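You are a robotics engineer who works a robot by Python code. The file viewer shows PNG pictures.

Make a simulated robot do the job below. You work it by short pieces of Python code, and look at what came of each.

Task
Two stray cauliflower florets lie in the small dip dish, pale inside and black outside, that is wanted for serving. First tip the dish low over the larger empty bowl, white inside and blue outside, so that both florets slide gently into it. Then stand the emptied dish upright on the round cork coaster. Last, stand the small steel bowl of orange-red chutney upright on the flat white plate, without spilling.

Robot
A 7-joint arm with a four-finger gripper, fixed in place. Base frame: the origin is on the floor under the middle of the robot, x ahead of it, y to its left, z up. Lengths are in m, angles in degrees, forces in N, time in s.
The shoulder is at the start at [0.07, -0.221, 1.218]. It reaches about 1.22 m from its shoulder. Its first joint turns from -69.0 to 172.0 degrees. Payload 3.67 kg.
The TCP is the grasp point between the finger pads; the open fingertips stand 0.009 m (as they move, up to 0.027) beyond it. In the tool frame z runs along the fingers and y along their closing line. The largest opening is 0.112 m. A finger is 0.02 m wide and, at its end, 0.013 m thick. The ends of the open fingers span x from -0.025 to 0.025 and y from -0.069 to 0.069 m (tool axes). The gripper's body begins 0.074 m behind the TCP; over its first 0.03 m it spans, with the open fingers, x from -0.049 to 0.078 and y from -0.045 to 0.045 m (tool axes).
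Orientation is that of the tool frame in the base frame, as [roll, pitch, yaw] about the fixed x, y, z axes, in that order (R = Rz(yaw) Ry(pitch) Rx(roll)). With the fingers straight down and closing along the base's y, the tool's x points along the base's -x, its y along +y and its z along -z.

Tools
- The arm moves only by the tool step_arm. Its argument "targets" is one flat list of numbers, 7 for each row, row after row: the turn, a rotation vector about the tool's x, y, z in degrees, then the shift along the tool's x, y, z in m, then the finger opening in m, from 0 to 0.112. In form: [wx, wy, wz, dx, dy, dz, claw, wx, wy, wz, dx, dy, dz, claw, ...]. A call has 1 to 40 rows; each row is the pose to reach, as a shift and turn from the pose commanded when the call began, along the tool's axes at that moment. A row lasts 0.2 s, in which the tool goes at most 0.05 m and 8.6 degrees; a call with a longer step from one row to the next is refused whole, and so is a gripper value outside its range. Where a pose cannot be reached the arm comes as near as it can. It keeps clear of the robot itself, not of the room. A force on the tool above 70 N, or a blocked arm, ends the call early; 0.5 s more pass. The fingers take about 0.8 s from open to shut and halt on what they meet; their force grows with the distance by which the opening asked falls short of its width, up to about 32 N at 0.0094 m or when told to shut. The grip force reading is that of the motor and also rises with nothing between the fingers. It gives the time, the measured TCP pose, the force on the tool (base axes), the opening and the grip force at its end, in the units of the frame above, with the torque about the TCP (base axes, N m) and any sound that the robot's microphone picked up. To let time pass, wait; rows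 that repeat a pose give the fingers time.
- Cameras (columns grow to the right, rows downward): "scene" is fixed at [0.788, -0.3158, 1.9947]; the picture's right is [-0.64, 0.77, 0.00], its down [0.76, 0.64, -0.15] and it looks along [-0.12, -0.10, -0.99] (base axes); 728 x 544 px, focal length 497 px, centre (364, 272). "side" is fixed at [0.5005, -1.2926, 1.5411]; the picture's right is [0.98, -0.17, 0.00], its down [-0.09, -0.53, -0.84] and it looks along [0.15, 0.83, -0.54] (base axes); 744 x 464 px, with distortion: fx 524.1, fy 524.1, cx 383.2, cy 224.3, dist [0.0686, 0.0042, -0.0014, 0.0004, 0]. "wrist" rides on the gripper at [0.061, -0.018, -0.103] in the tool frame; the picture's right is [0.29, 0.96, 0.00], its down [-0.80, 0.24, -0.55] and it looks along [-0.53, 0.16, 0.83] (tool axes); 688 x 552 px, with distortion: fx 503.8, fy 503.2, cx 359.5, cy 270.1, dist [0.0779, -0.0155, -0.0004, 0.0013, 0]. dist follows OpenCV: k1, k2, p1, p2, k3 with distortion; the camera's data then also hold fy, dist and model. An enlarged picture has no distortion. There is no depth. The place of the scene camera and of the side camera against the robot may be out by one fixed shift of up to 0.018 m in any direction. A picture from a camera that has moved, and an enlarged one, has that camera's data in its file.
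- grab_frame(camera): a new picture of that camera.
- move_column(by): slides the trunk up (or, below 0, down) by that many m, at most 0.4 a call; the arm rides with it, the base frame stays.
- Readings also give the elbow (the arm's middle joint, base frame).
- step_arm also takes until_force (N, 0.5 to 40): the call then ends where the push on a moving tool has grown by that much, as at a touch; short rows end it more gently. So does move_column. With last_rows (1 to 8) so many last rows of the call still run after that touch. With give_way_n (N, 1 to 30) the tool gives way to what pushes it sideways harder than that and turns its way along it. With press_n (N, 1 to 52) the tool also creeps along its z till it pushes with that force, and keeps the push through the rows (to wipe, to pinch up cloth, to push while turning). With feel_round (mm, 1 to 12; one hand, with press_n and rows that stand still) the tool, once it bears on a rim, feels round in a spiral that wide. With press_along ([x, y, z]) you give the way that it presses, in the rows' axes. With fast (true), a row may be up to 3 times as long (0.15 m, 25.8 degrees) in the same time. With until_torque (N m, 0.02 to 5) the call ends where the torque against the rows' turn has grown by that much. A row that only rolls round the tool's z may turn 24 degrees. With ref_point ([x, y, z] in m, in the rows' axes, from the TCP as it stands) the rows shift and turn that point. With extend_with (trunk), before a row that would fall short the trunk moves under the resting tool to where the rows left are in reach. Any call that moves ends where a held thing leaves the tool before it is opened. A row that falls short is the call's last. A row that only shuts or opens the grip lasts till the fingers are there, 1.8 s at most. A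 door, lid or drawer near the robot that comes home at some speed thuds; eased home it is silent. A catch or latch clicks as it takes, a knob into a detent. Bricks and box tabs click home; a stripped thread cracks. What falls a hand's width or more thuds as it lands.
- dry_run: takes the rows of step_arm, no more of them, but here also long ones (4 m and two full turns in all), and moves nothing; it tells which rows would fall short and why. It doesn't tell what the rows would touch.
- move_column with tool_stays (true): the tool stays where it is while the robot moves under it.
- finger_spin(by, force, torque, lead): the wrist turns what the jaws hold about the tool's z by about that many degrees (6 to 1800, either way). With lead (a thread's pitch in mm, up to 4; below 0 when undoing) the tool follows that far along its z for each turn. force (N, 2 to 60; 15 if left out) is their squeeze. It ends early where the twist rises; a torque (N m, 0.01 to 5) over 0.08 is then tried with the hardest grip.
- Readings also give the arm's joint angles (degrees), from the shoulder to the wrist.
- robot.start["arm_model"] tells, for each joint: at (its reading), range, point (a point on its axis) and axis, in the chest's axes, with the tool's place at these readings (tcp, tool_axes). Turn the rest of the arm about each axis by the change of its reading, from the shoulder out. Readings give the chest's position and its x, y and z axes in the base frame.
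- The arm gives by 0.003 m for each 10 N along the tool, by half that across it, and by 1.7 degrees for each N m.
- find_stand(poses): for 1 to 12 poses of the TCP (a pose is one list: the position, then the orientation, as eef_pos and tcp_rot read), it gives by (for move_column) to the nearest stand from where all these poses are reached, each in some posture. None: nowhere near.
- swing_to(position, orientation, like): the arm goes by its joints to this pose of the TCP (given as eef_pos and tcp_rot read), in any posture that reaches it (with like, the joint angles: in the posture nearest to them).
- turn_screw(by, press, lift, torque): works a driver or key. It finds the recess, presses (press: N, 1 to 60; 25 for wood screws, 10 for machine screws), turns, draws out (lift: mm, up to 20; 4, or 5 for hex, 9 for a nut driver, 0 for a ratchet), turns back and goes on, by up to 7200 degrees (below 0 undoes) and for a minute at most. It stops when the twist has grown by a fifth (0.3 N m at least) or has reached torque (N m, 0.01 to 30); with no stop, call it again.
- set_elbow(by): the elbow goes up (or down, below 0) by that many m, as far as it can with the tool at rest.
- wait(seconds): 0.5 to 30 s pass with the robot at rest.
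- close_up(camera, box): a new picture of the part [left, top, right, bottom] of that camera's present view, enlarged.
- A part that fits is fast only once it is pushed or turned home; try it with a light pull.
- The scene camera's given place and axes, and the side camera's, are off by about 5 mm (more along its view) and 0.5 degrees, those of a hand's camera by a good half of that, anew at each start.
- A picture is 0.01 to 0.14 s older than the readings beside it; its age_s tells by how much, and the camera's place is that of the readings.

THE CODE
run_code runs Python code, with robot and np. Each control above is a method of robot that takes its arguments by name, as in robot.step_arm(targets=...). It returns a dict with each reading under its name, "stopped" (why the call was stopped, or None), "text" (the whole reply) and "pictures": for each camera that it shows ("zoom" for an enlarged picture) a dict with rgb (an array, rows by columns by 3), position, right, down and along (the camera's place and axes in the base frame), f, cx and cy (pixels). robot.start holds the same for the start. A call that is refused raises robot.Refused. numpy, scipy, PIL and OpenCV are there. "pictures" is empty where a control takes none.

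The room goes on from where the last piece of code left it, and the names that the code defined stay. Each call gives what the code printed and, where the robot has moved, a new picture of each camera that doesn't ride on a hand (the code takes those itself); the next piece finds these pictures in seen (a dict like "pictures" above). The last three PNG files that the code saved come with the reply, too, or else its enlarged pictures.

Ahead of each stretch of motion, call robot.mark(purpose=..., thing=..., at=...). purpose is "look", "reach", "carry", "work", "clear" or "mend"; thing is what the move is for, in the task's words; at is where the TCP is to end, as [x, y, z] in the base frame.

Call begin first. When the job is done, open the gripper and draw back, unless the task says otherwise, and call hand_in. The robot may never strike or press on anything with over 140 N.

Request:
begin()

```text
The code runs in /workdir/runs/start0.
t: 0.0
eef_pos: [0.4272, -0.5972, 1.2152]
tcp_rot: [-180.0, 0.1, -180.0]
wrist_force: [0.6, -0.9, -1.3]
ft_torque: [-0.04, 0.02, 0.0]
width: 0.1121
grip_force: 0.0
joint angles: [139.8, -12.2, -73.8, 120.3, -133.6, 66.5, 88.7]
elbow: [0.4097, -0.1462, 1.6048]
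trunk travel left (down, up): [-0.666, 0.174]
chest position: [-0.0008, -0.0005, 1.2194]
chest axes: [[1.0, -0.0002, -0.0001], [0.0002, 1.0, 0.0004], [0.0001, -0.0004, 1.0]]
at 0 s; pictures: scene, side
```

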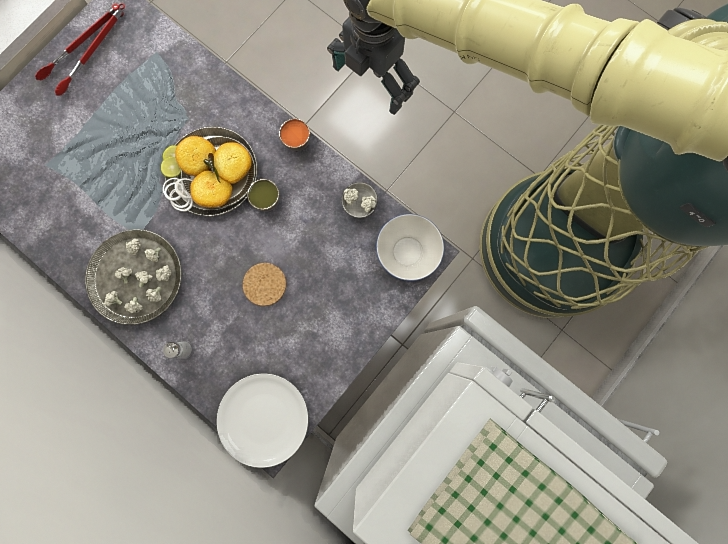

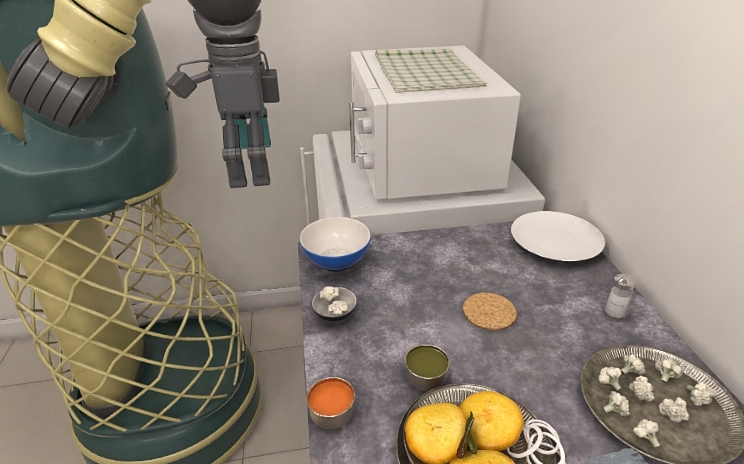

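```python
print(robot.start.keys())
print(robot.start['arm_model'])
for k,v in robot.start['pictures'].items():
    print(k,{a:b for a,b in v.items() if a!='rgb'})
from PIL import Image
Z={}
Z['s1']=robot.close_up(camera='scene',box=[330,170,460,290])['pictures']['zoom']
Z['d1']=robot.close_up(camera='side',box=[280,205,400,330])['pictures']['zoom']
w=robot.grab_frame(camera='wrist')['pictures']['wrist']
for k in Z: 
    print(k,Z[k]['rgb'].shape,{a:b for a,b in Z[k].items() if a!='rgb'})
    Image.fromarray(Z[k]['rgb']).save(k+'.png')
Image.fromarray(w['rgb']).save('w.png')
print({a:b for a,b in w.items() if a!='rgb'})
```

```text
dict_keys(['stopped', 'text', 't', 'eef_pos', 'tcp_rot', 'wrist_force', 'ft_torque', 'width', 'grip_force', 'joint angles', 'elbow', 'trunk travel left (down, up)', 'chest position', 'chest axes', 'pictures', 'arm_model'])
{'at': [139.84, -12.21, -73.81, 120.29, -133.61, 66.54, 88.73], 'range': [[-66.0, 170.0], [-23.0, 147.0], [-147.0, 147.0], [2.0, 144.0], [-164.0, 164.0], [-115.0, 115.0], [-172.0, 172.0]], 'point': [[0.0698, -0.1357, 0.0001], [0.0698, -0.221, 0.0002], [0.1681, -0.188, 0.1167], [0.4101, -0.1453, 0.3878], [0.4331, -0.2968, 0.3498], [0.4264, -0.5962, 0.22], [0.4264, -0.5962, 0.165]], 'axis': [[0.0, -1.0, 0.0004], [0.7644, -0.0002, -0.6447], [0.6302, 0.2117, 0.747], [0.6961, 0.2723, -0.6643], [-0.0207, -0.9173, -0.3977], [0.9997, -0.0226, 0.0], [0.0, -0.0006, -1.0]], 'slides': [False, False, False, False, False, False, False], 'tcp': [0.4264, -0.5963, -0.0015], 'tool_axes': [[-1.0, 0.0005, 0.0], [0.0005, 1.0, -0.0006], [0.0, -0.0006, -1.0]]}
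scene {'position': array([ 0.788 , -0.3158,  1.9947]), 'right': array([-0.6436,  0.7653,  0.    ]), 'down': array([ 0.7564,  0.6361, -0.1527]), 'along': array([-0.1169, -0.0983, -0.9883]), 'f': 496.6, 'cx': 364.0, 'cy': 272.0, 'age_s': 0.125}
wrist {'position': array([ 0.3652, -0.6191,  1.3185]), 'right': array([-0.2882,  0.9576,  0.0018]), 'down': array([0.7979, 0.2392, 0.5532]), 'along': array([ 0.5293,  0.1609, -0.833 ]), 'f': 503.8, 'cx': 359.5, 'cy': 270.1, 'fy': 503.2, 'dist': array([ 0.0779, -0.0155, -0.0004,  0.0013,  0.    ]), 'model': 'radial', 'age_s': 0.118}
side {'position': array([ 0.5005, -1.2926,  1.5411]), 'right': array([ 0.9848, -0.174 ,  0.    ]), 'down': array([-0.0945, -0.5348, -0.8396]), 'along': array([ 0.1461,  0.8268, -0.5431]), 'f': 524.1, 'cx': 383.2, 'cy': 224.3, 'fy': 524.1, 'dist': array([ 0.0686,  0.0042, -0.0014,  0.0004,  0.    ]), 'model': 'radial', 'age_s': 0.11}
s1 (544, 728, 3) {'position': array([ 0.788 , -0.3158,  1.9947]), 'right': array([-0.6436,  0.7653,  0.    ]), 'down': array([ 0.7564,  0.6361, -0.1527]), 'along': array([-0.1169, -0.0983, -0.9883]), 'f': 2251.0, 'cx': 223.5, 'cy': 462.4, 'age_s': 0.125}
d1 (462, 744, 3) {'position': array([ 0.5005, -1.2926,  1.5411]), 'right': array([ 0.9848, -0.174 ,  0.    ]), 'down': array([-0.0945, -0.5348, -0.8396]), 'along': array([ 0.1461,  0.8268, -0.5431]), 'f': 1939.9, 'cx': 531.3, 'cy': 71.3, 'age_s': 0.11}
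{'position': array([ 0.3652, -0.6191,  1.3185]), 'right': array([-0.2882,  0.9576,  0.0018]), 'down': array([0.7979, 0.2392, 0.5532]), 'along': array([ 0.5293,  0.1609, -0.833 ]), 'f': 503.8, 'cx': 359.5, 'cy': 270.1, 'fy': 503.2, 'dist': array([ 0.0779, -0.0155, -0.0004,  0.0013,  0.    ]), 'model': 'radial', 'age_s': 0.118}
at 0 s; pictures: s1.png, d1.png, w.png
```

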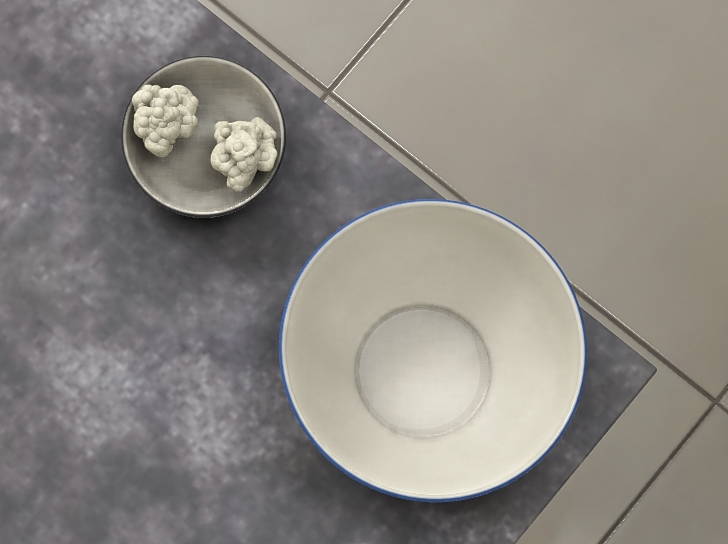

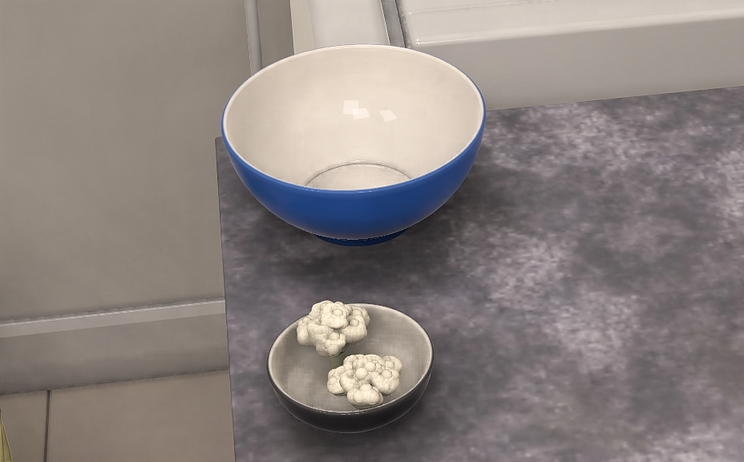

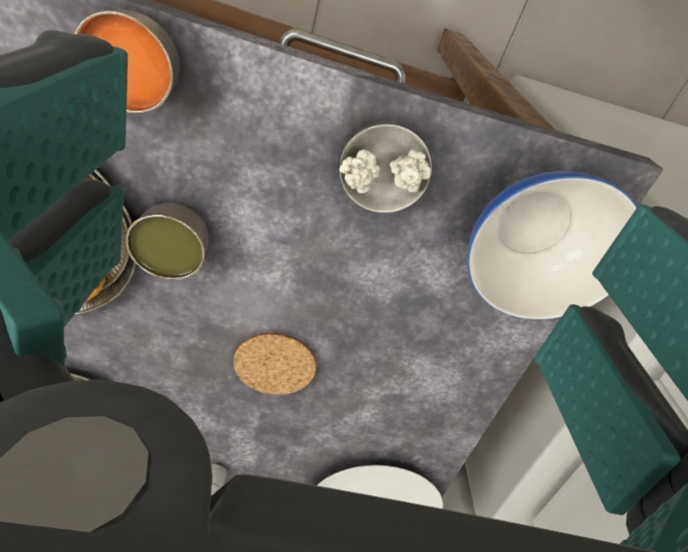

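```python
import cv2
from scipy.optimize import least_squares
from scipy.spatial.transform import Rotation as Rot
def zoom(cam,box,name=None):
    p=robot.close_up(camera=cam,box=box)['pictures']['zoom']
    if name: Z[name]=p; Image.fromarray(p['rgb']).save(name+'.png')
    return p
def K(p): return np.array([[p['f'],0,p['cx']],[0,p.get('fy',p['f']),p['cy']],[0,0,1.]])
def RC(p):
    R=np.array([p['right'],p['down'],p['along']],float)
    u,s,vt=np.linalg.svd(R); return u@vt
def proj(p,X):
    X=np.atleast_2d(np.array(X,float)); c=(X-p['position'])@RC(p).T
    d=np.array(p.get('dist',np.zeros(5)),float)
    return cv2.projectPoints(c,np.zeros(3),np.zeros(3),K(p),d)[0][:,0]
def ray(p,uv):
    uv=np.atleast_2d(np.array(uv,float)); d=np.array(p.get('dist',np.zeros(5)),float)
    n=cv2.undistortPoints(uv[:,None],K(p),d)[:,0]
    r=np.c_[n,np.ones(len(n))]@RC(p); return r/np.linalg.norm(r,axis=1)[:,None]
def onz(p,uv,z):
    r=ray(p,uv); t=(z-p['position'][2])/r[:,2]; return p['position']+r*t[:,None]
def tri(obs):
    A=np.zeros((3,3));b=np.zeros(3)
    for p,uv in obs:
        r=ray(p,uv)[0]; M=np.eye(3)-np.outer(r,r); A+=M;b+=M@p['position']
    X=np.linalg.solve(A,b)
    return X,[np.linalg.norm(np.cross(X-p['position'],ray(p,uv)[0])) for p,uv in obs]
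W0=w
zoom('scene',[235,105,345,220],'s2')
zoom('side',[295,330,465,440],'d2')
zoom('wrist',[310,105,470,233],'w1');
```

```text
at 0 s; pictures: s2.png, d2.png, w1.png
```

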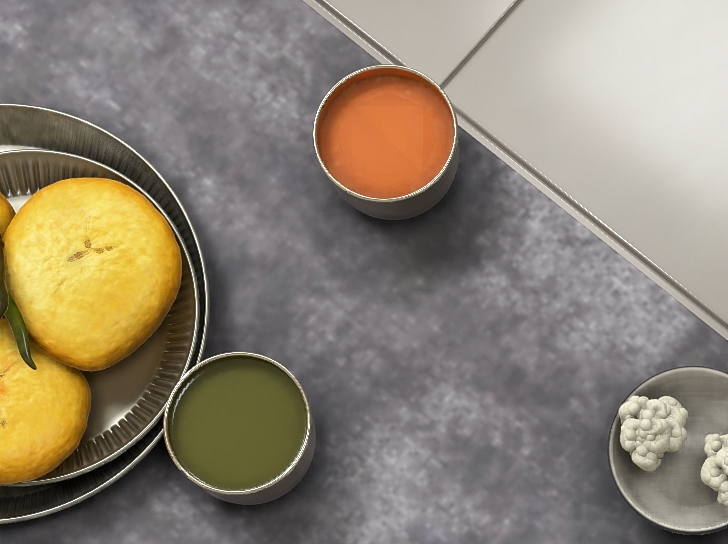

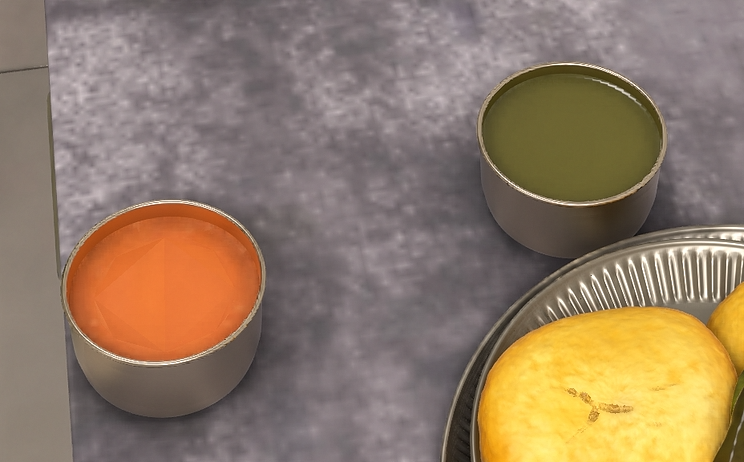

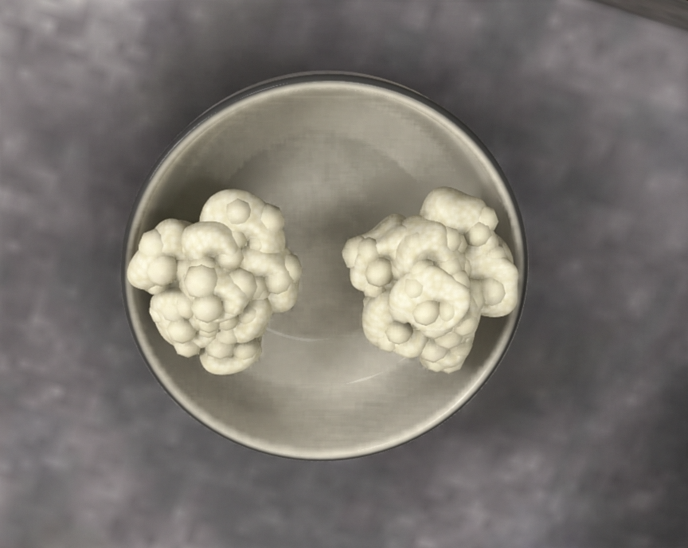

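```python
zoom('scene',[150,250,400,480],'s3')
zoom('side',[440,200,640,340],'d3')
zoom('side',[140,20,340,200],'d4');
```

```text
at 0 s; pictures: s3.png, d3.png, d4.png
```

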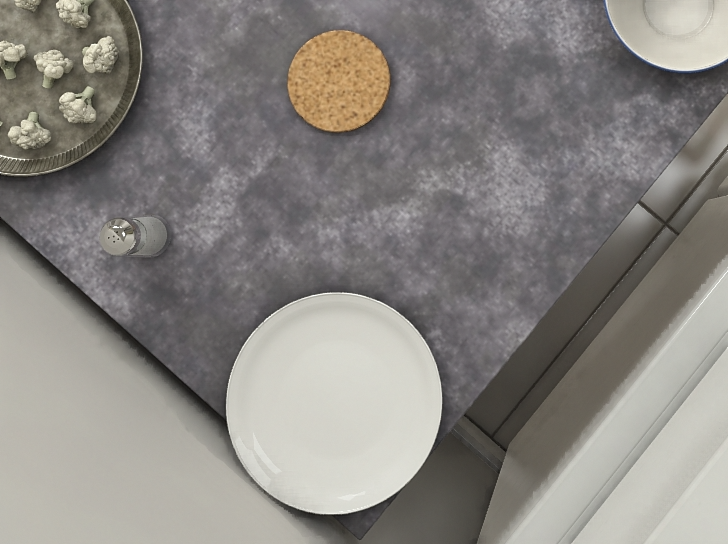

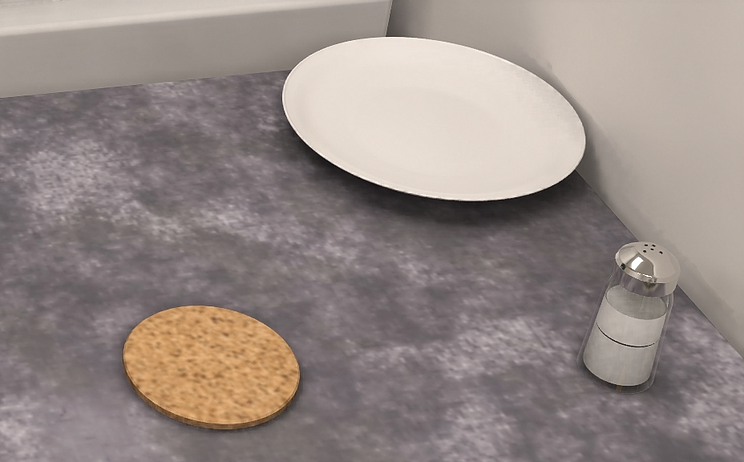

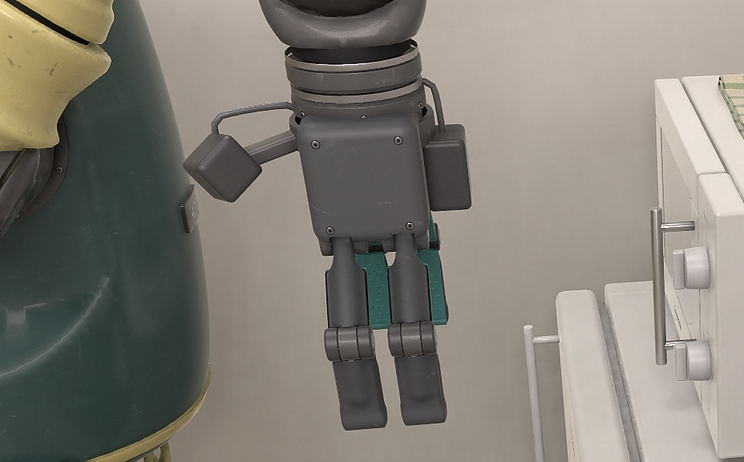

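```python
def fitc(obs,x0,fixz=None):
    def res(x):
        out=[]
        z=x[2] if fixz is None else fixz
        for p,pts in obs:
            P=onz(p,pts,z); out+=list(np.linalg.norm(P[:,:2]-x[:2],axis=1)-x[3])
        return np.array(out)
    s=least_squares(res,x0); 
    if fixz is not None: s.x[2]=fixz
    return np.round(s.x,4),round(float(np.std(s.fun)),5)
dish={'s1':[(204,56),(286,136),(204,217),(122,137)],'d1':[(267,360),(435,355),(352,413),(365,304)],'w1':[(330,74),(526,268),(322,460),(124,270)]}
bowl={'s1':[(432,199),(588,350),(432,502),(279,350)],'d1':[(221,125),(487,110),(355,44),(355,193)]}
bowlw=[(470,258),(540,318),(570,177),(497,203),(490,305),(600,300),(620,190)]
chut={'s2':[(385,65),(458,133),(385,202),(313,134)],'d2':[(61,290),(266,275),(165,200),(163,366)]}
green={'s2':[(237,352),(311,424),(237,495),(163,423)],'d2':[(477,125),(667,140),(568,62),(577,207)]}
coast={'s3':[(339,30),(390,80),(338,131),(288,81)],'d3':[(123,355),(300,372),(197,305),(227,424)]}
plate={'s3':[(334,292),(442,402),(334,515),(226,404)],'d3':[(282,97),(586,140),(400,37),(475,201)]}
for n,o in dict(dish=dish,bowl=bowl,chut=chut,green=green,coast=coast,plate=plate).items():
    print(n,fitc([(Z[k],v) for k,v in o.items() if k[0]!='w'],[.6,-.4,.8,.05]))
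print('dish w+side',fitc([(Z[k],v) for k,v in dish.items() if k[0]!='s'],[.6,-.4,.8,.05]))
print('dish w+scene',fitc([(Z[k],v) for k,v in dish.items() if k[0]!='d'],[.6,-.4,.8,.05]))
zoom('wrist',[450,150,670,330],'w2');zoom('wrist',[110,190,350,410],'w3');zoom('scene',[310,10,440,125],'s4');
```

```text
dish (array([ 0.5376, -0.5423,  0.8875,  0.0421]), 0.0021)
bowl (array([ 0.5567, -0.3808,  0.9252,  0.0749]), 0.0024)
chut (array([ 0.5126, -0.7621,  0.8944,  0.036 ]), 0.00138)
green (array([ 0.6713, -0.7196,  0.8936,  0.0361]), 0.0017)
coast (array([ 0.8263, -0.5873,  0.8617,  0.05  ]), 0.00277)
plate (array([ 1.0525, -0.3885,  0.8761,  0.0999]), 0.00347)
dish w+side (array([ 0.5348, -0.5425,  0.8854,  0.0428]), 0.00429)
dish w+scene (array([ 0.5323, -0.5434,  0.8779,  0.043 ]), 0.00073)
at 0 s; pictures: w2.png, w3.png, s4.png
```

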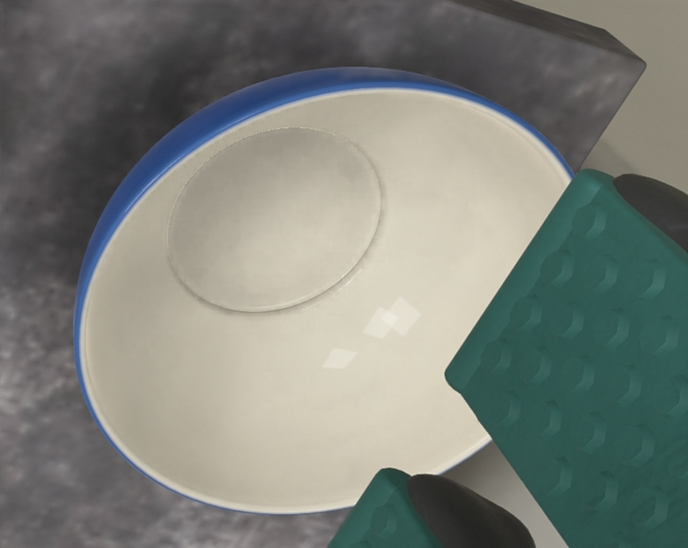

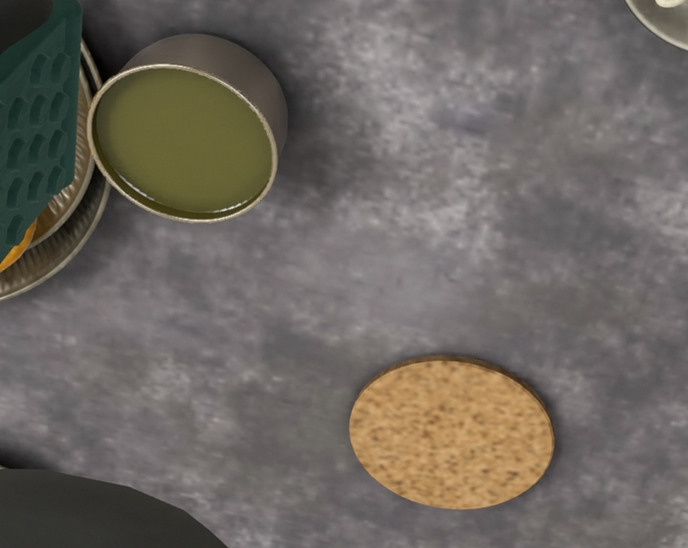

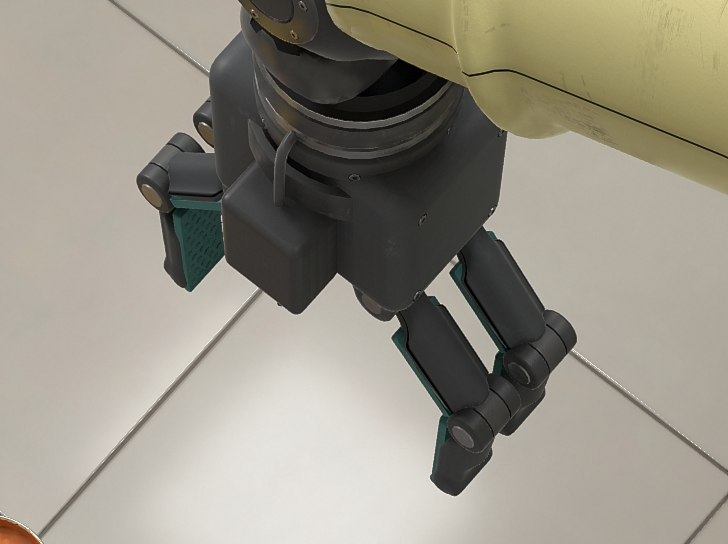

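```python
def Rof(r): return Rot.from_euler('xyz',r['tcp_rot'],degrees=True).as_matrix()
st=robot.start
R0=Rof(st);P0=np.array(st['eef_pos'])
def overlay(p,polys,name,scale=1):
    im=np.ascontiguousarray(p['rgb']).copy()
    if scale!=1: im=cv2.resize(im,None,fx=scale,fy=scale,interpolation=cv2.INTER_CUBIC)
    for P in polys:
        uv=proj(p,P)*scale
        cv2.polylines(im,[np.round(uv*16).astype(np.int32)],True,(255,0,0),1,cv2.LINE_AA,4)
    Image.fromarray(im).save(name+'.png')
tips=[]
for sx in (-1,1):
    for sy in (-1,1):
        q=np.array([[sx*.005,sy*.056,.009],[sx*.025,sy*.056,.009],[sx*.025,sy*.069,.009],[sx*.005,sy*.069,.009]])
        tips.append(P0+q@R0.T)
zoom('scene',[365,60,440,120],'s5');zoom('side',[200,110,300,200],'d5')
overlay(Z['s4'],tips,'o1');overlay(Z['d5'],tips,'o2');overlay(W0,tips,'o3')
```

```text
at 0 s; pictures: o1.png, o2.png, o3.png
```

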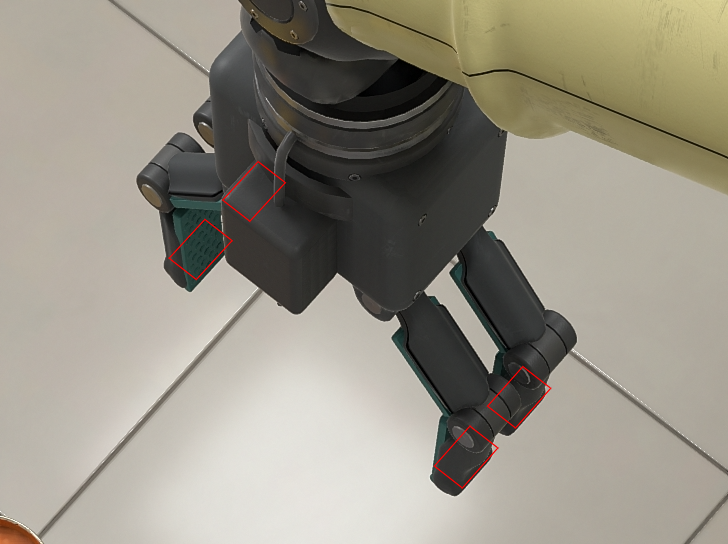

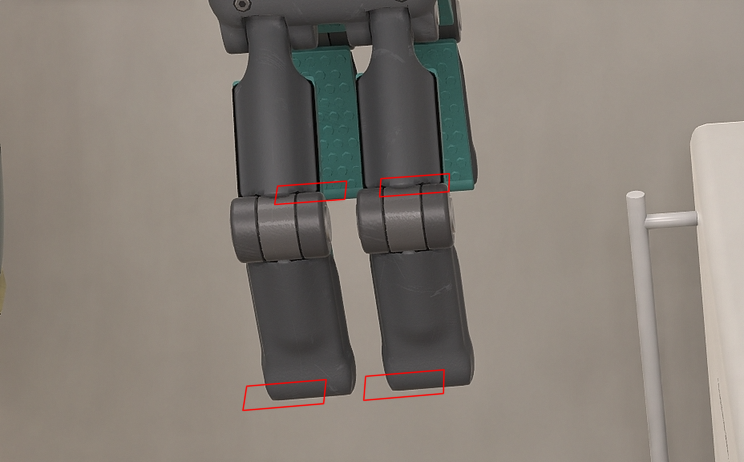

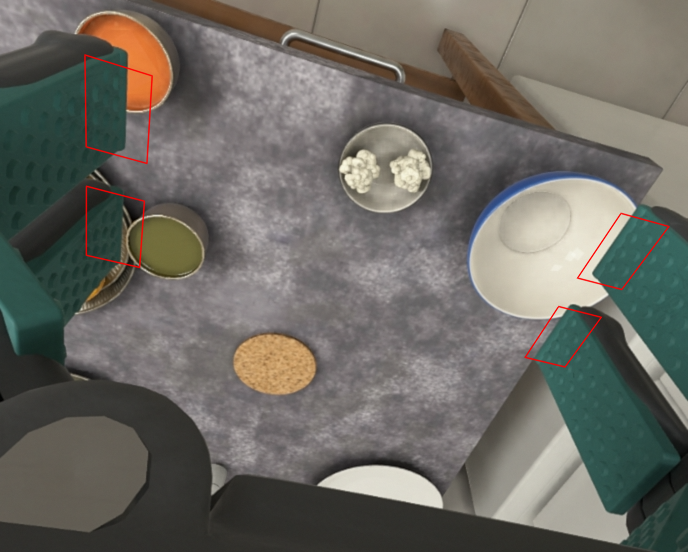

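```python
S0=st['pictures']['scene'];D0=st['pictures']['side']
print('cab NR',tri([(S0,(316,505)),(D0,(545,202))]))
print('mw NL',tri([(S0,(447,374)),(D0,(386,100))]))
print('mw NR',tri([(S0,(355,522)),(D0,(520,94))]))
print('table corner',tri([(Z['s1'],(657,372)),(Z['d1'],(216,138))]),tri([(Z['s1'],(657,372)),(Z['d1'],(216,138)),(Z['w2'],(646,63))]))
print('far edge',onz(Z['s3'],[(0,215),(225,420),(360,540)],.855),onz(Z['d3'],[(580,172),(744,358)],.855))
zoom('wrist',[0,20,220,290],'w4');zoom('wrist',[500,180,688,380],'w5');zoom('side',[300,275,370,330],'d6');
```

```text
cab NR (array([ 1.12430666, -0.17984733,  0.8315402 ]), [np.float64(0.007131502342465486), np.float64(0.00713150234246595)])
mw NL (array([ 0.71697684, -0.17766287,  1.1348857 ]), [np.float64(0.013033919720849834), np.float64(0.0130339197208498)])
mw NR (array([ 1.02265582, -0.14754928,  1.1189907 ]), [np.float64(0.00845142041756121), np.float64(0.00845142041756122)])
table corner (array([ 0.47686987, -0.28902718,  0.85624995]), [np.float64(0.003163697812419947), np.float64(0.003163697812419796)]) (array([ 0.47299726, -0.28658377,  0.85281583]), [np.float64(0.0018531560003903031), np.float64(0.006827450006328199), np.float64(0.006680228155604129)])
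far edge [[ 1.12999678 -0.74976231  0.855     ]
 [ 1.13078784 -0.45520341  0.855     ]
 [ 1.12927697 -0.28738138  0.855     ]] [[ 1.14225218 -0.44457271  0.855     ]
 [ 1.14099125 -0.63202041  0.855     ]]
at 0 s; pictures: w4.png, w5.png, d6.png
```

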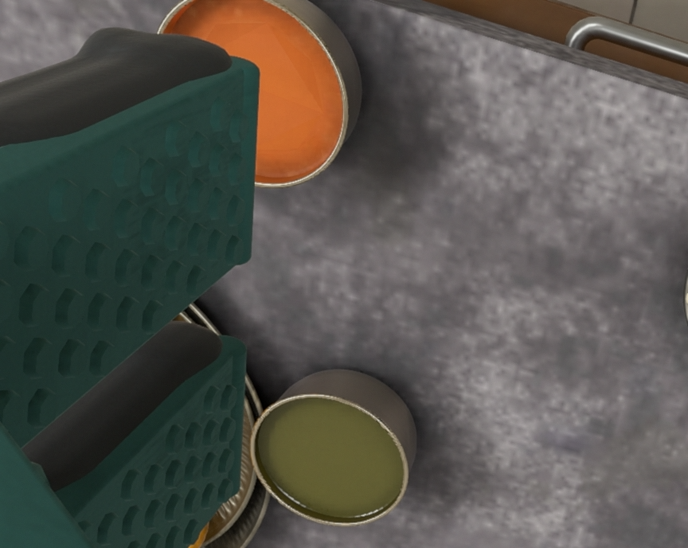

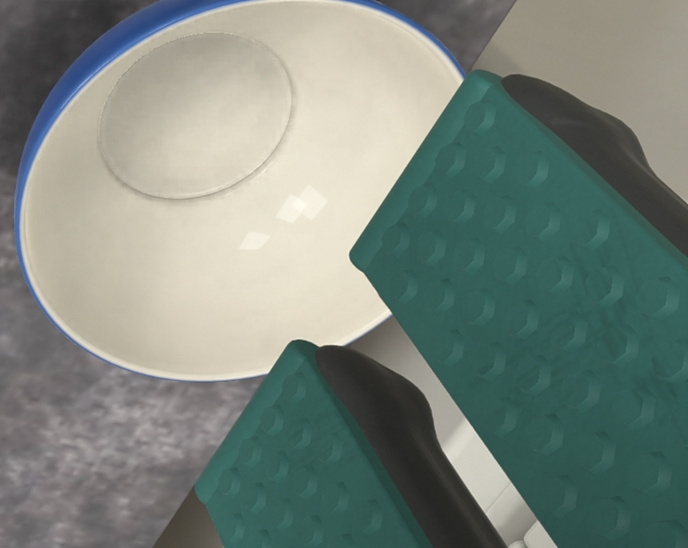

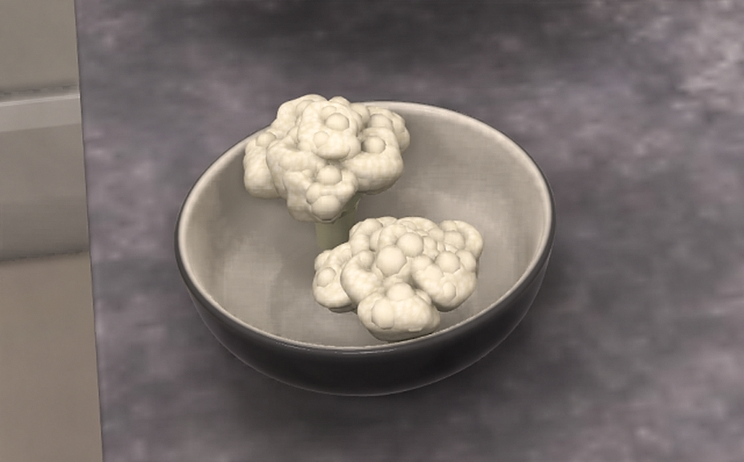

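```python
def ortho(p,z,x0=.46,x1=1.14,y0=-.85,y1=-.27,s=.001):
    xs=np.arange(x0,x1,s);ys=np.arange(y0,y1,s)
    X,Y=np.meshgrid(xs,ys,indexing='ij')
    uv=proj(p,np.c_[X.ravel(),Y.ravel(),np.full(X.size,z)]).reshape(X.shape+(2,)).astype(np.float32)
    return cv2.remap(np.ascontiguousarray(p['rgb']),uv[...,0],uv[...,1],cv2.INTER_LINEAR),xs,ys
def bp(im):
    g=cv2.cvtColor(im,cv2.COLOR_RGB2GRAY).astype(np.float32)
    return cv2.GaussianBlur(g,(0,0),1.2)-cv2.GaussianBlur(g,(0,0),8)
def tmask(im):
    f=cv2.GaussianBlur(im.astype(np.float32),(0,0),1)
    g=f.mean(2); return (g>55)&(g<205)&(f[...,2]-f[...,1]>-1)&(abs(f[...,0]-f[...,2])<22)
def match(pa,pb,z=.852,h=18,sr=26,thr=.75,step=20):
    A,xs,ys=ortho(pa,z);B,_,_=ortho(pb,z);a=bp(A);b=bp(B);ma=tmask(A);mb=tmask(B);out=[]
    for i in range(h+sr,len(xs)-h-sr,step):
        for j in range(h+sr,len(ys)-h-sr,step):
            if ma[i-h:i+h+1,j-h:j+h+1].mean()<.97: continue
            r=cv2.matchTemplate(b[i-h-sr:i+h+sr+1,j-h-sr:j+h+sr+1],a[i-h:i+h+1,j-h:j+h+1],cv2.TM_CCOEFF_NORMED)
            k,l=np.unravel_index(r.argmax(),r.shape)
            if r[k,l]<thr or min(k,l)==0 or max(k,l)==2*sr: continue
            if mb[i+k-sr-h:i+k-sr+h+1,j+l-sr-h:j+l-sr+h+1].mean()<.97: continue
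            dk=.5*(r[k-1,l]-r[k+1,l])/(r[k-1,l]-2*r[k,l]+r[k+1,l]);dl=.5*(r[k,l-1]-r[k,l+1])/(r[k,l-1]-2*r[k,l]+r[k,l+1])
            out.append((proj(pa,[xs[i],ys[j],z])[0],proj(pb,[xs[i]+(k+dk-sr)*.001,ys[j]+(l+dl-sr)*.001,z])[0]))
    return np.array(out)
Z['sT']=zoom('scene',[130,110,480,470]);Z['dT']=zoom('side',[290,210,680,464]);Z['wT']=zoom('wrist',[130,20,620,480])
M={}
for a,b in [('sT','dT'),('sT','wT'),('dT','wT')]:
    M[a,b]=match(Z[a],Z[b]); 
    d=onz(Z[b],M[a,b][:,1],.852)-onz(Z[a],M[a,b][:,0],.852)
    print(a,b,len(M[a,b]),np.median(d,0).round(4),d.std(0).round(4))
Image.fromarray(np.hstack([ortho(Z[k],.852)[0] for k in('sT','dT','wT')])).save('o1.png')
```

```text
sT dT 363 [0.0088 0.0059 0.    ] [0.0014 0.0012 0.    ]
sT wT 186 [ 0.0012 -0.0015  0.    ] [0.0028 0.0029 0.    ]
dT wT 185 [-0.0072 -0.0064  0.    ] [0.0016 0.0025 0.    ]
at 0 s; pictures: o1.png
```

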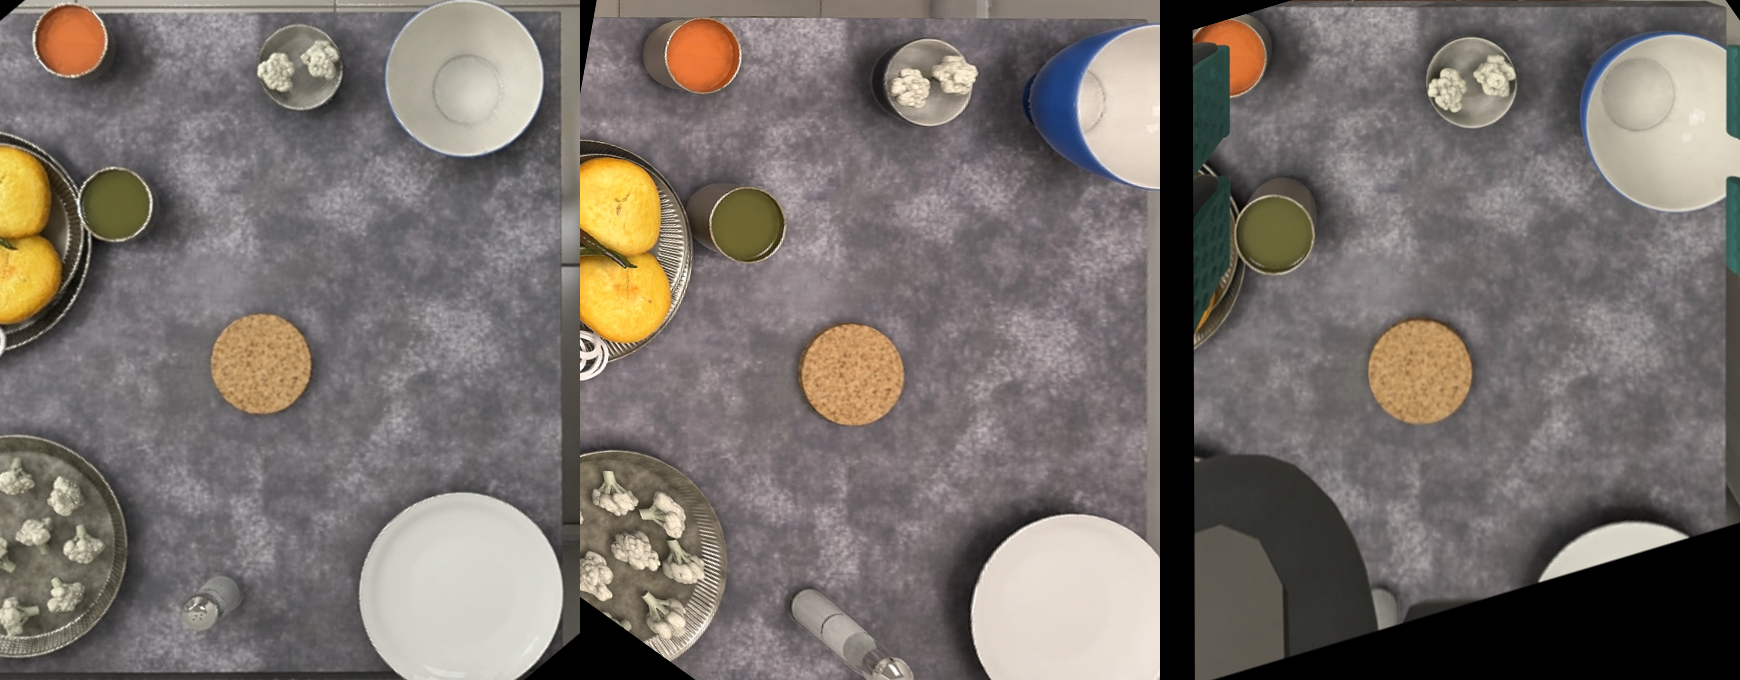

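```python
CAM={'s':0,'d':1,'w':2}
def corr(p,c):
    R=RC(p); q=dict(p); q['position']=p['position']+c[:3]@R
    R2=Rot.from_rotvec(c[3:6]).as_matrix()@R
    q['right'],q['down'],q['along']=R2; return q
def C(k,x=None):
    x=XC if x is None else x
    i=CAM[k[0]]; return corr(Z[k],x[6*i:6*i+6])
# fingertip pad corners (tool x, tool y sign)
FT=[('w4',(.025,-1),(260,63)),('w4',(.005,-1),(251,264)),('w4',(-.005,-1),(246,341)),
    ('w5',(.025,1),(472,68)),('w5',(.005,1),(347,256)),('w5',(-.005,1),(293,338)),('w5',(-.025,1),(193,492)),
    ('d5',(-.025,1),(475,190)),('s4',(-.025,-1),(190,293)),('s4',(-.025,1),(430,479))]
def resid(x,v=False):
    zt=x[18];out=[]
    for (a,b),m in M.items():
        d=(onz(C(b,x),m[:,1],zt)-onz(C(a,x),m[:,0],zt))[:,:2]
        if v: print(a,b,len(d),np.median(abs(d),0).round(5))
        out+=list(d.ravel()/.0006)
    for k,(tx,sy),uv in FT:
        X=P0+R0@np.array([tx,sy*(.056+x[20]),.009+x[19]]); p=C(k,x)
        e=(proj(p,X)[0]-uv)/p['f']*np.linalg.norm(X-p['position'])
        if v: print(k,e.round(4))
        out+=list(e/.001)
    for i,(sp,sa,sr) in enumerate([(.01,.014,.5),(.01,.014,.5),(.003,.006,.3)]):
        out+=list(x[6*i:6*i+3]/[sp,sp,sa])+list(np.degrees(x[6*i+3:6*i+6])/sr)
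    out+=[x[19]/.001,x[20]/.0007]
    return np.array(out)
x0=np.zeros(21);x0[18]=.853
s=least_squares(resid,x0,loss='soft_l1',x_scale=.005);XC=s.x
resid(XC,True);print(XC[:18].reshape(3,6).round(4),XC[18:].round(4), np.sqrt(np.diag(np.linalg.inv(s.jac.T@s.jac)))[18])
dish['d6']=[(176,238),(556,218),(365,350),(380,101),(230,318),(500,308),(500,135),(215,160)]
bowl['w2']=[(75,340),(260,513),(380,83),(200,143),(540,130),(140,465)]
OB={}
for n,o in dict(dish=dish,bowl=bowl,chut=chut,green=green,coast=coast,plate=plate).items():
    r=fitc([(C(k),v) for k,v in o.items()],[.6,-.4,.8,.05]);OB[n]=r[0];print(n,r)
```

```text
sT dT 363 [4.e-05 5.e-05]
sT wT 186 [6.e-05 6.e-05]
dT wT 185 [4.e-05 5.e-05]
w4 [0.0002 0.0001]
w4 [ 0.0002 -0.0006]
w4 [0.0003 0.0002]
w5 [ 0.0001 -0.0001]
w5 [ 0. -0.]
w5 [-0.0001  0.0001]
w5 [ 0.0001 -0.0006]
d5 [-0.0001 -0.0008]
s4 [-0.0007 -0.0002]
s4 [-0.0007  0.0002]
[[ 0.0042 -0.0098  0.0015  0.0044  0.0034 -0.0035]
 [-0.0052  0.0026  0.003  -0.0026  0.0036  0.0011]
 [ 0.0005  0.0009  0.0088  0.0032  0.0009  0.0001]] [ 8.611e-01 -1.000e-04  1.000e-04] 0.003061717129983238
dish (array([ 0.5319, -0.5438,  0.8899,  0.0416]), 0.00051)
bowl (array([ 0.5506, -0.3823,  0.9272,  0.0744]), 0.00058)
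chut (array([ 0.5069, -0.7627,  0.8969,  0.0358]), 0.00023)
green (array([ 0.6646, -0.7205,  0.8968,  0.0359]), 0.00017)
coast (array([ 0.8188, -0.5888,  0.8654,  0.0497]), 0.00058)
plate (array([ 1.044 , -0.3908,  0.8799,  0.0994]), 0.00035)
at 0 s; pictures: none, as the robot has not moved
```

```python
def ontool(p,uv,P,R,axis,val):
    r=ray(p,uv)@R; o=(p['position']-P)@R; t=(val-o[axis])/r[:,axis]; return (o+r*t[:,None]).round(4)
print(ontool(C('s4'),[(463,436),(150,195),(370,300),(205,132),(480,445),(136,180)],P0,R0,0,-.0265))
print('side, y=-.045',ontool(C('d4'),[(298,120),(420,113),(315,238),(432,232)],P0,R0,1,-.045))
print('side, y=-.018',ontool(C('d4'),[(183,165),(228,203),(262,170),(215,130),(470,208),(465,126)],P0,R0,1,-.018))
print('side, y=0',ontool(C('d4'),[(286,60),(420,55),(260,0),(427,0)],P0,R0,1,0))
print('knuckle',ontool(C('d5'),[(231,230),(322,225),(358,220),(447,218)],P0,R0,1,-.066))
print('bowl floor',fitc([(C('s1'),[(356,372),(491,372),(422,304),(424,439)]),(C('w2'),[(168,237),(382,200),(295,127),(255,312)])],[.55,-.38,.87,.03]))
print('floret tops',tri([(C('w1'),(427,312)),(C('d6'),(336,121))]),tri([(C('w1'),(207,307)),(C('d6'),(393,258))]))
```

```text
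[[-0.0265  0.0694 -0.0416]
 [-0.0265 -0.0685 -0.0404]
 [-0.0265  0.0279 -0.0798]
 [-0.0265 -0.04   -0.1024]
 [-0.0265  0.0766 -0.0442]
 [-0.0265 -0.0745 -0.043 ]]
side, y=-.045 [[ 0.0239 -0.045  -0.1411]
 [-0.031  -0.045  -0.1414]
 [ 0.0257 -0.045  -0.0846]
 [-0.0294 -0.045  -0.084 ]]
side, y=-.018 [[ 0.0842 -0.018  -0.115 ]
 [ 0.0675 -0.018  -0.0952]
 [ 0.0486 -0.018  -0.1105]
 [ 0.0663 -0.018  -0.1308]
 [-0.0479 -0.018  -0.0853]
 [-0.05   -0.018  -0.1265]]
side, y=0 [[ 0.0309  0.     -0.1572]
 [-0.0319  0.     -0.1567]
 [ 0.0378  0.     -0.1847]
 [-0.0383  0.     -0.1818]]
knuckle [[ 0.0272 -0.066  -0.0384]
 [ 0.0055 -0.066  -0.038 ]
 [-0.0032 -0.066  -0.0386]
 [-0.0246 -0.066  -0.0374]]
bowl floor (array([ 0.5503, -0.3827,  0.8702,  0.0343]), 0.00039)
floret tops (array([ 0.52776331, -0.52429802,  0.90328883]), [np.float64(6.078988311409408e-05), np.float64(6.078988311429292e-05)]) (array([ 0.53800222, -0.56761516,  0.9010976 ]), [np.float64(0.0022478728439769605), np.float64(0.002247872843976889)])
at 0 s; pictures: none, as the robot has not moved
```

```python
from scipy.spatial import cKDTree
ZT=XC[18]
def RR(psi,th): return Rot.from_euler('z',psi,degrees=True).as_matrix()@Rot.from_euler('y',-th,degrees=True).as_matrix()@np.diag([-1.,1,-1])
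def tipz(w): return .009-.039+np.sqrt(.0568**2-(.041-(.056-w/2))**2)
def box(a,b,s=.003):
    g=[np.linspace(a[i],b[i],max(2,int(abs(b[i]-a[i])/s)+1)) for i in range(3)]
    G=np.stack(np.meshgrid(*g,indexing='ij'),-1); m=np.ones(G.shape[:3],bool); m[1:-1,1:-1,1:-1]=False
    return G[m]
def hand(w):
    t=tipz(w);o=[]
    for sy in(-1,1):
        o.append(box([-.025,sy*w/2,t-.05],[.025,sy*(w/2+.013),t]))
        o.append(box([-.027,sy*(w/2+.005),t-.058],[.027,sy*(w/2+.021),t-.038]))
        for u in np.linspace(0,1,8):
            c=np.array([0,sy*((w/2+.013)*(1-u)+.028*u),(t-.05)*(1-u)-.08*u]); o.append(box(c-[.026,.007,.007],c+[.026,.007,.007]))
    o.append(box([-.033,-.045,-.15],[.033,.045,-.074]));o.append(box([-.05,-.025,-.13],[-.03,.025,-.08]))
    o.append(box([.045,-.04,-.135],[.088,.005,-.092]));o.append(box([-.045,-.045,-.26],[.045,.045,-.15]))
    return np.vstack(o)
def rev(c,prof,n=120):
    a=np.linspace(0,2*np.pi,n,endpoint=False)
    return np.vstack([np.c_[c[0]+r*np.cos(a),c[1]+r*np.sin(a),np.full(n,z)] for r,z in prof])
us=np.linspace(0,1,25)
BW=cKDTree(rev(OB['bowl'],[(.034+(.073-.034)*np.sin(u*1.35)/np.sin(1.35),.870+.057*(1-np.cos(u*1.35))/(1-np.cos(1.35))) for u in us]+[(.034+(.072-.034)*u**.7,.870+.057*u) for u in us]+[(.075,.927)]))
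def pose6(P,R): return list(map(float,P))+list(map(float,Rot.from_matrix(R).as_euler('xyz',degrees=True)))
TH=35
for psi in(0,10,20,30):
    R=RR(psi,TH);P=OB['dish'][:3]-[0,0,.001]-R[:,2]*.009
    print(psi,P.round(4),[round(min(BW.query(P-R[:,2]*b+hand(w)@R.T)[0].min() for b in(0,.02,.04,.06)),4) for w in(.112,.102,.083)],(P+hand(.082)@R.T)[:,2].min()-ZT)
psi=15
keys=[pose6([.527,-.545,.896],RR(psi,35)),pose6([.52,-.39,.98],RR(psi,35)),pose6([.545,-.382,.96],RR(psi,-70)),pose6([.814,-.589,.901],RR(0,35)),pose6([.505,-.763,.897],RR(0,30)),pose6([1.042,-.39,.9],RR(0,30)),pose6([1.042,-.39,.96],RR(0,30))]
print(robot.find_stand(poses=keys)['text'])
```

```text
0 [ 0.5267 -0.5438  0.8963] [np.float64(0.0135), np.float64(0.0165), np.float64(0.0248)] 0.00399353869181529
10 [ 0.5268 -0.5447  0.8963] [np.float64(0.0182), np.float64(0.0199), np.float64(0.0264)] 0.00399353869181529
20 [ 0.527  -0.5456  0.8963] [np.float64(0.024), np.float64(0.0266), np.float64(0.031)] 0.00399353869181529
30 [ 0.5274 -0.5464  0.8963] [np.float64(0.0292), np.float64(0.0314), np.float64(0.0369)] 0.00399353869181529
by: 0.0
at 0 s; pictures: scene, side
```

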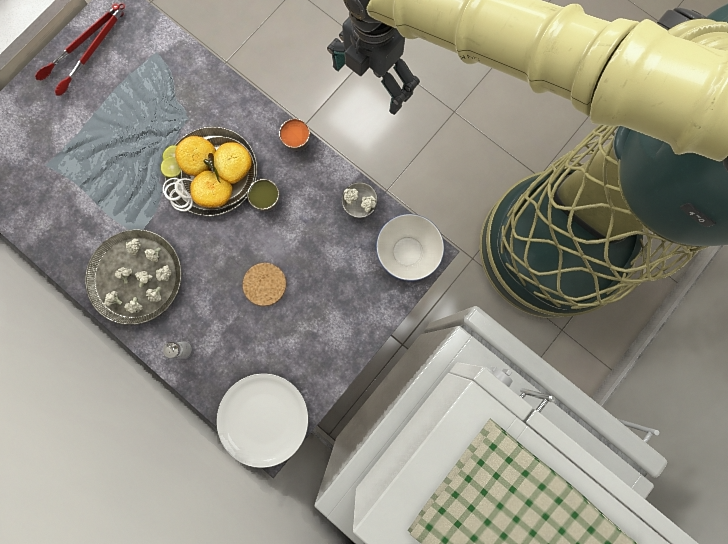

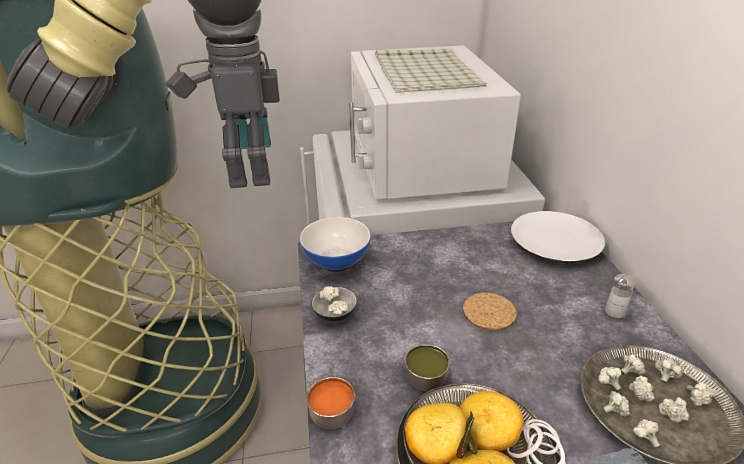

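```python
def rows(poses,cur):
    P,R=np.array(cur['eef_pos']),Rof(cur);o=[]
    for p,r,w in poses:
        o+=list(Rot.from_matrix(R.T@r).as_rotvec(degrees=True))+list(R.T@(np.array(p)-P))+[w]
    return [float(v) for v in o]
cur=st
for psi in(0,10,20):
    ps=[([.48,-.555,.97],RR(psi,35),.1),([.527,-.545,.896],RR(psi,35),.1),([.527,-.545,.97],RR(psi,35),.1),([.52,-.39,.98],RR(psi,35),.1)]
    ps+=[([.53,-.382,.97],RR(psi,t),.1) for t in(20,5,-10,-25,-40,-55,-70,-80,-40,0,35)]
    ps+=[([.814,-.589,.95],RR(0,35),.1),([.814,-.589,.901],RR(0,35),.1),([.76,-.589,.98],RR(0,35),.1),([.505,-.763,.897],RR(0,30),.1),([.505,-.763,.97],RR(0,30),.1),([1.042,-.39,.96],RR(0,30),.1),([1.042,-.39,.9],RR(0,30),.1)]
    print(psi,robot.dry_run(targets=rows(ps,cur))['text'])
```

```text
0 would fall short: row 4 (row 4: joint 4 at its end (1 is at the shoulder); short by 0.025 m and 0.0 degrees; another posture of the arm reaches the last pose; with extend_with the robot looks for a place from which the rows are in reach)
10 every row is in reach
20 every row is in reach
at 0 s; pictures: scene, side
```

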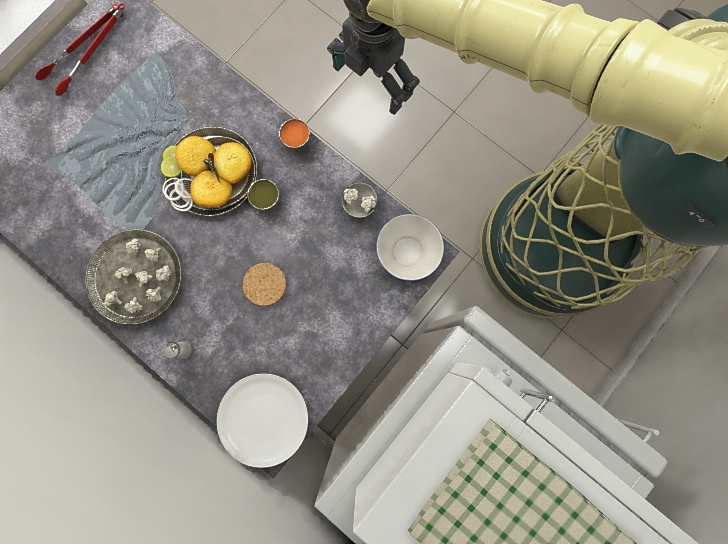

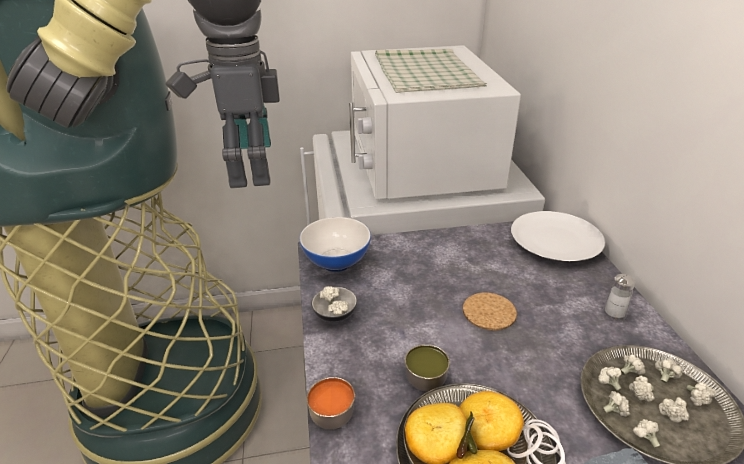

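```python
from math import comb
def bez(cp,u):
    cp=np.array(cp,float);n=len(cp)-1
    return sum(comb(n,i)*u**i*(1-u)**(n-i)*cp[i] for i in range(n+1))
def ease(n): return (1-np.cos(np.pi*np.arange(1,n+1)/n))/2
def Q(q): return (np.array(q[:3]),RR(q[3],q[4]),float(q[5]))
def go(qs,**k):
    global cur
    cur=robot.step_arm(targets=rows([Q(q) for q in qs],cur),**k);print(cur['text']);return cur
PSI=20
Rg=RR(PSI,TH);Pg=OB['dish'][:3]-[0,0,.001]-Rg[:,2]*.009
pre=Pg-Rg[:,2]*.07
robot.mark(purpose='reach',thing='small dip dish',at=[float(v) for v in Pg])
cp=[list(P0)+[0,0,.112],list(pre-Rg[:,2]*.10)+[PSI*.8,TH*.8,.104],list(pre)+[PSI,TH,.104]]
go([bez(cp,u) for u in ease(12)])
Z['wA']=robot.grab_frame(camera='wrist')['pictures']['wrist']
def circ(c,r=None,z=None): return rev(c,[(c[3] if r is None else r,c[2] if z is None else z)])
overlay(C('wA'),[circ(OB[k]) for k in('dish','bowl','coast','green')],'o1',2)
```

```text
t: 3.5
eef_pos: [0.4894, -0.5599, 0.9551]
tcp_rot: [-179.8, 35.0, -159.8]
wrist_force: [0.3, -0.5, 0.0]
ft_torque: [0.0, 0.01, 0.0]
width: 0.1038
grip_force: 0.1
joint angles: [147.0, 23.8, -46.4, 130.0, -85.4, 41.7, 20.3]
elbow: [0.3474, -0.4538, 1.5918]
joints allow a turn about the tool's z of: [150.0, -190.0]
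trunk travel left (down, up): [-0.666, 0.174]
chest position: [-0.0007, -0.0007, 1.2194]
chest axes: [[1.0, 0.0, -0.0002], [0.0, 1.0, 0.0005], [0.0002, -0.0005, 1.0]]
at 4 s; pictures: scene, side, o1.png
```

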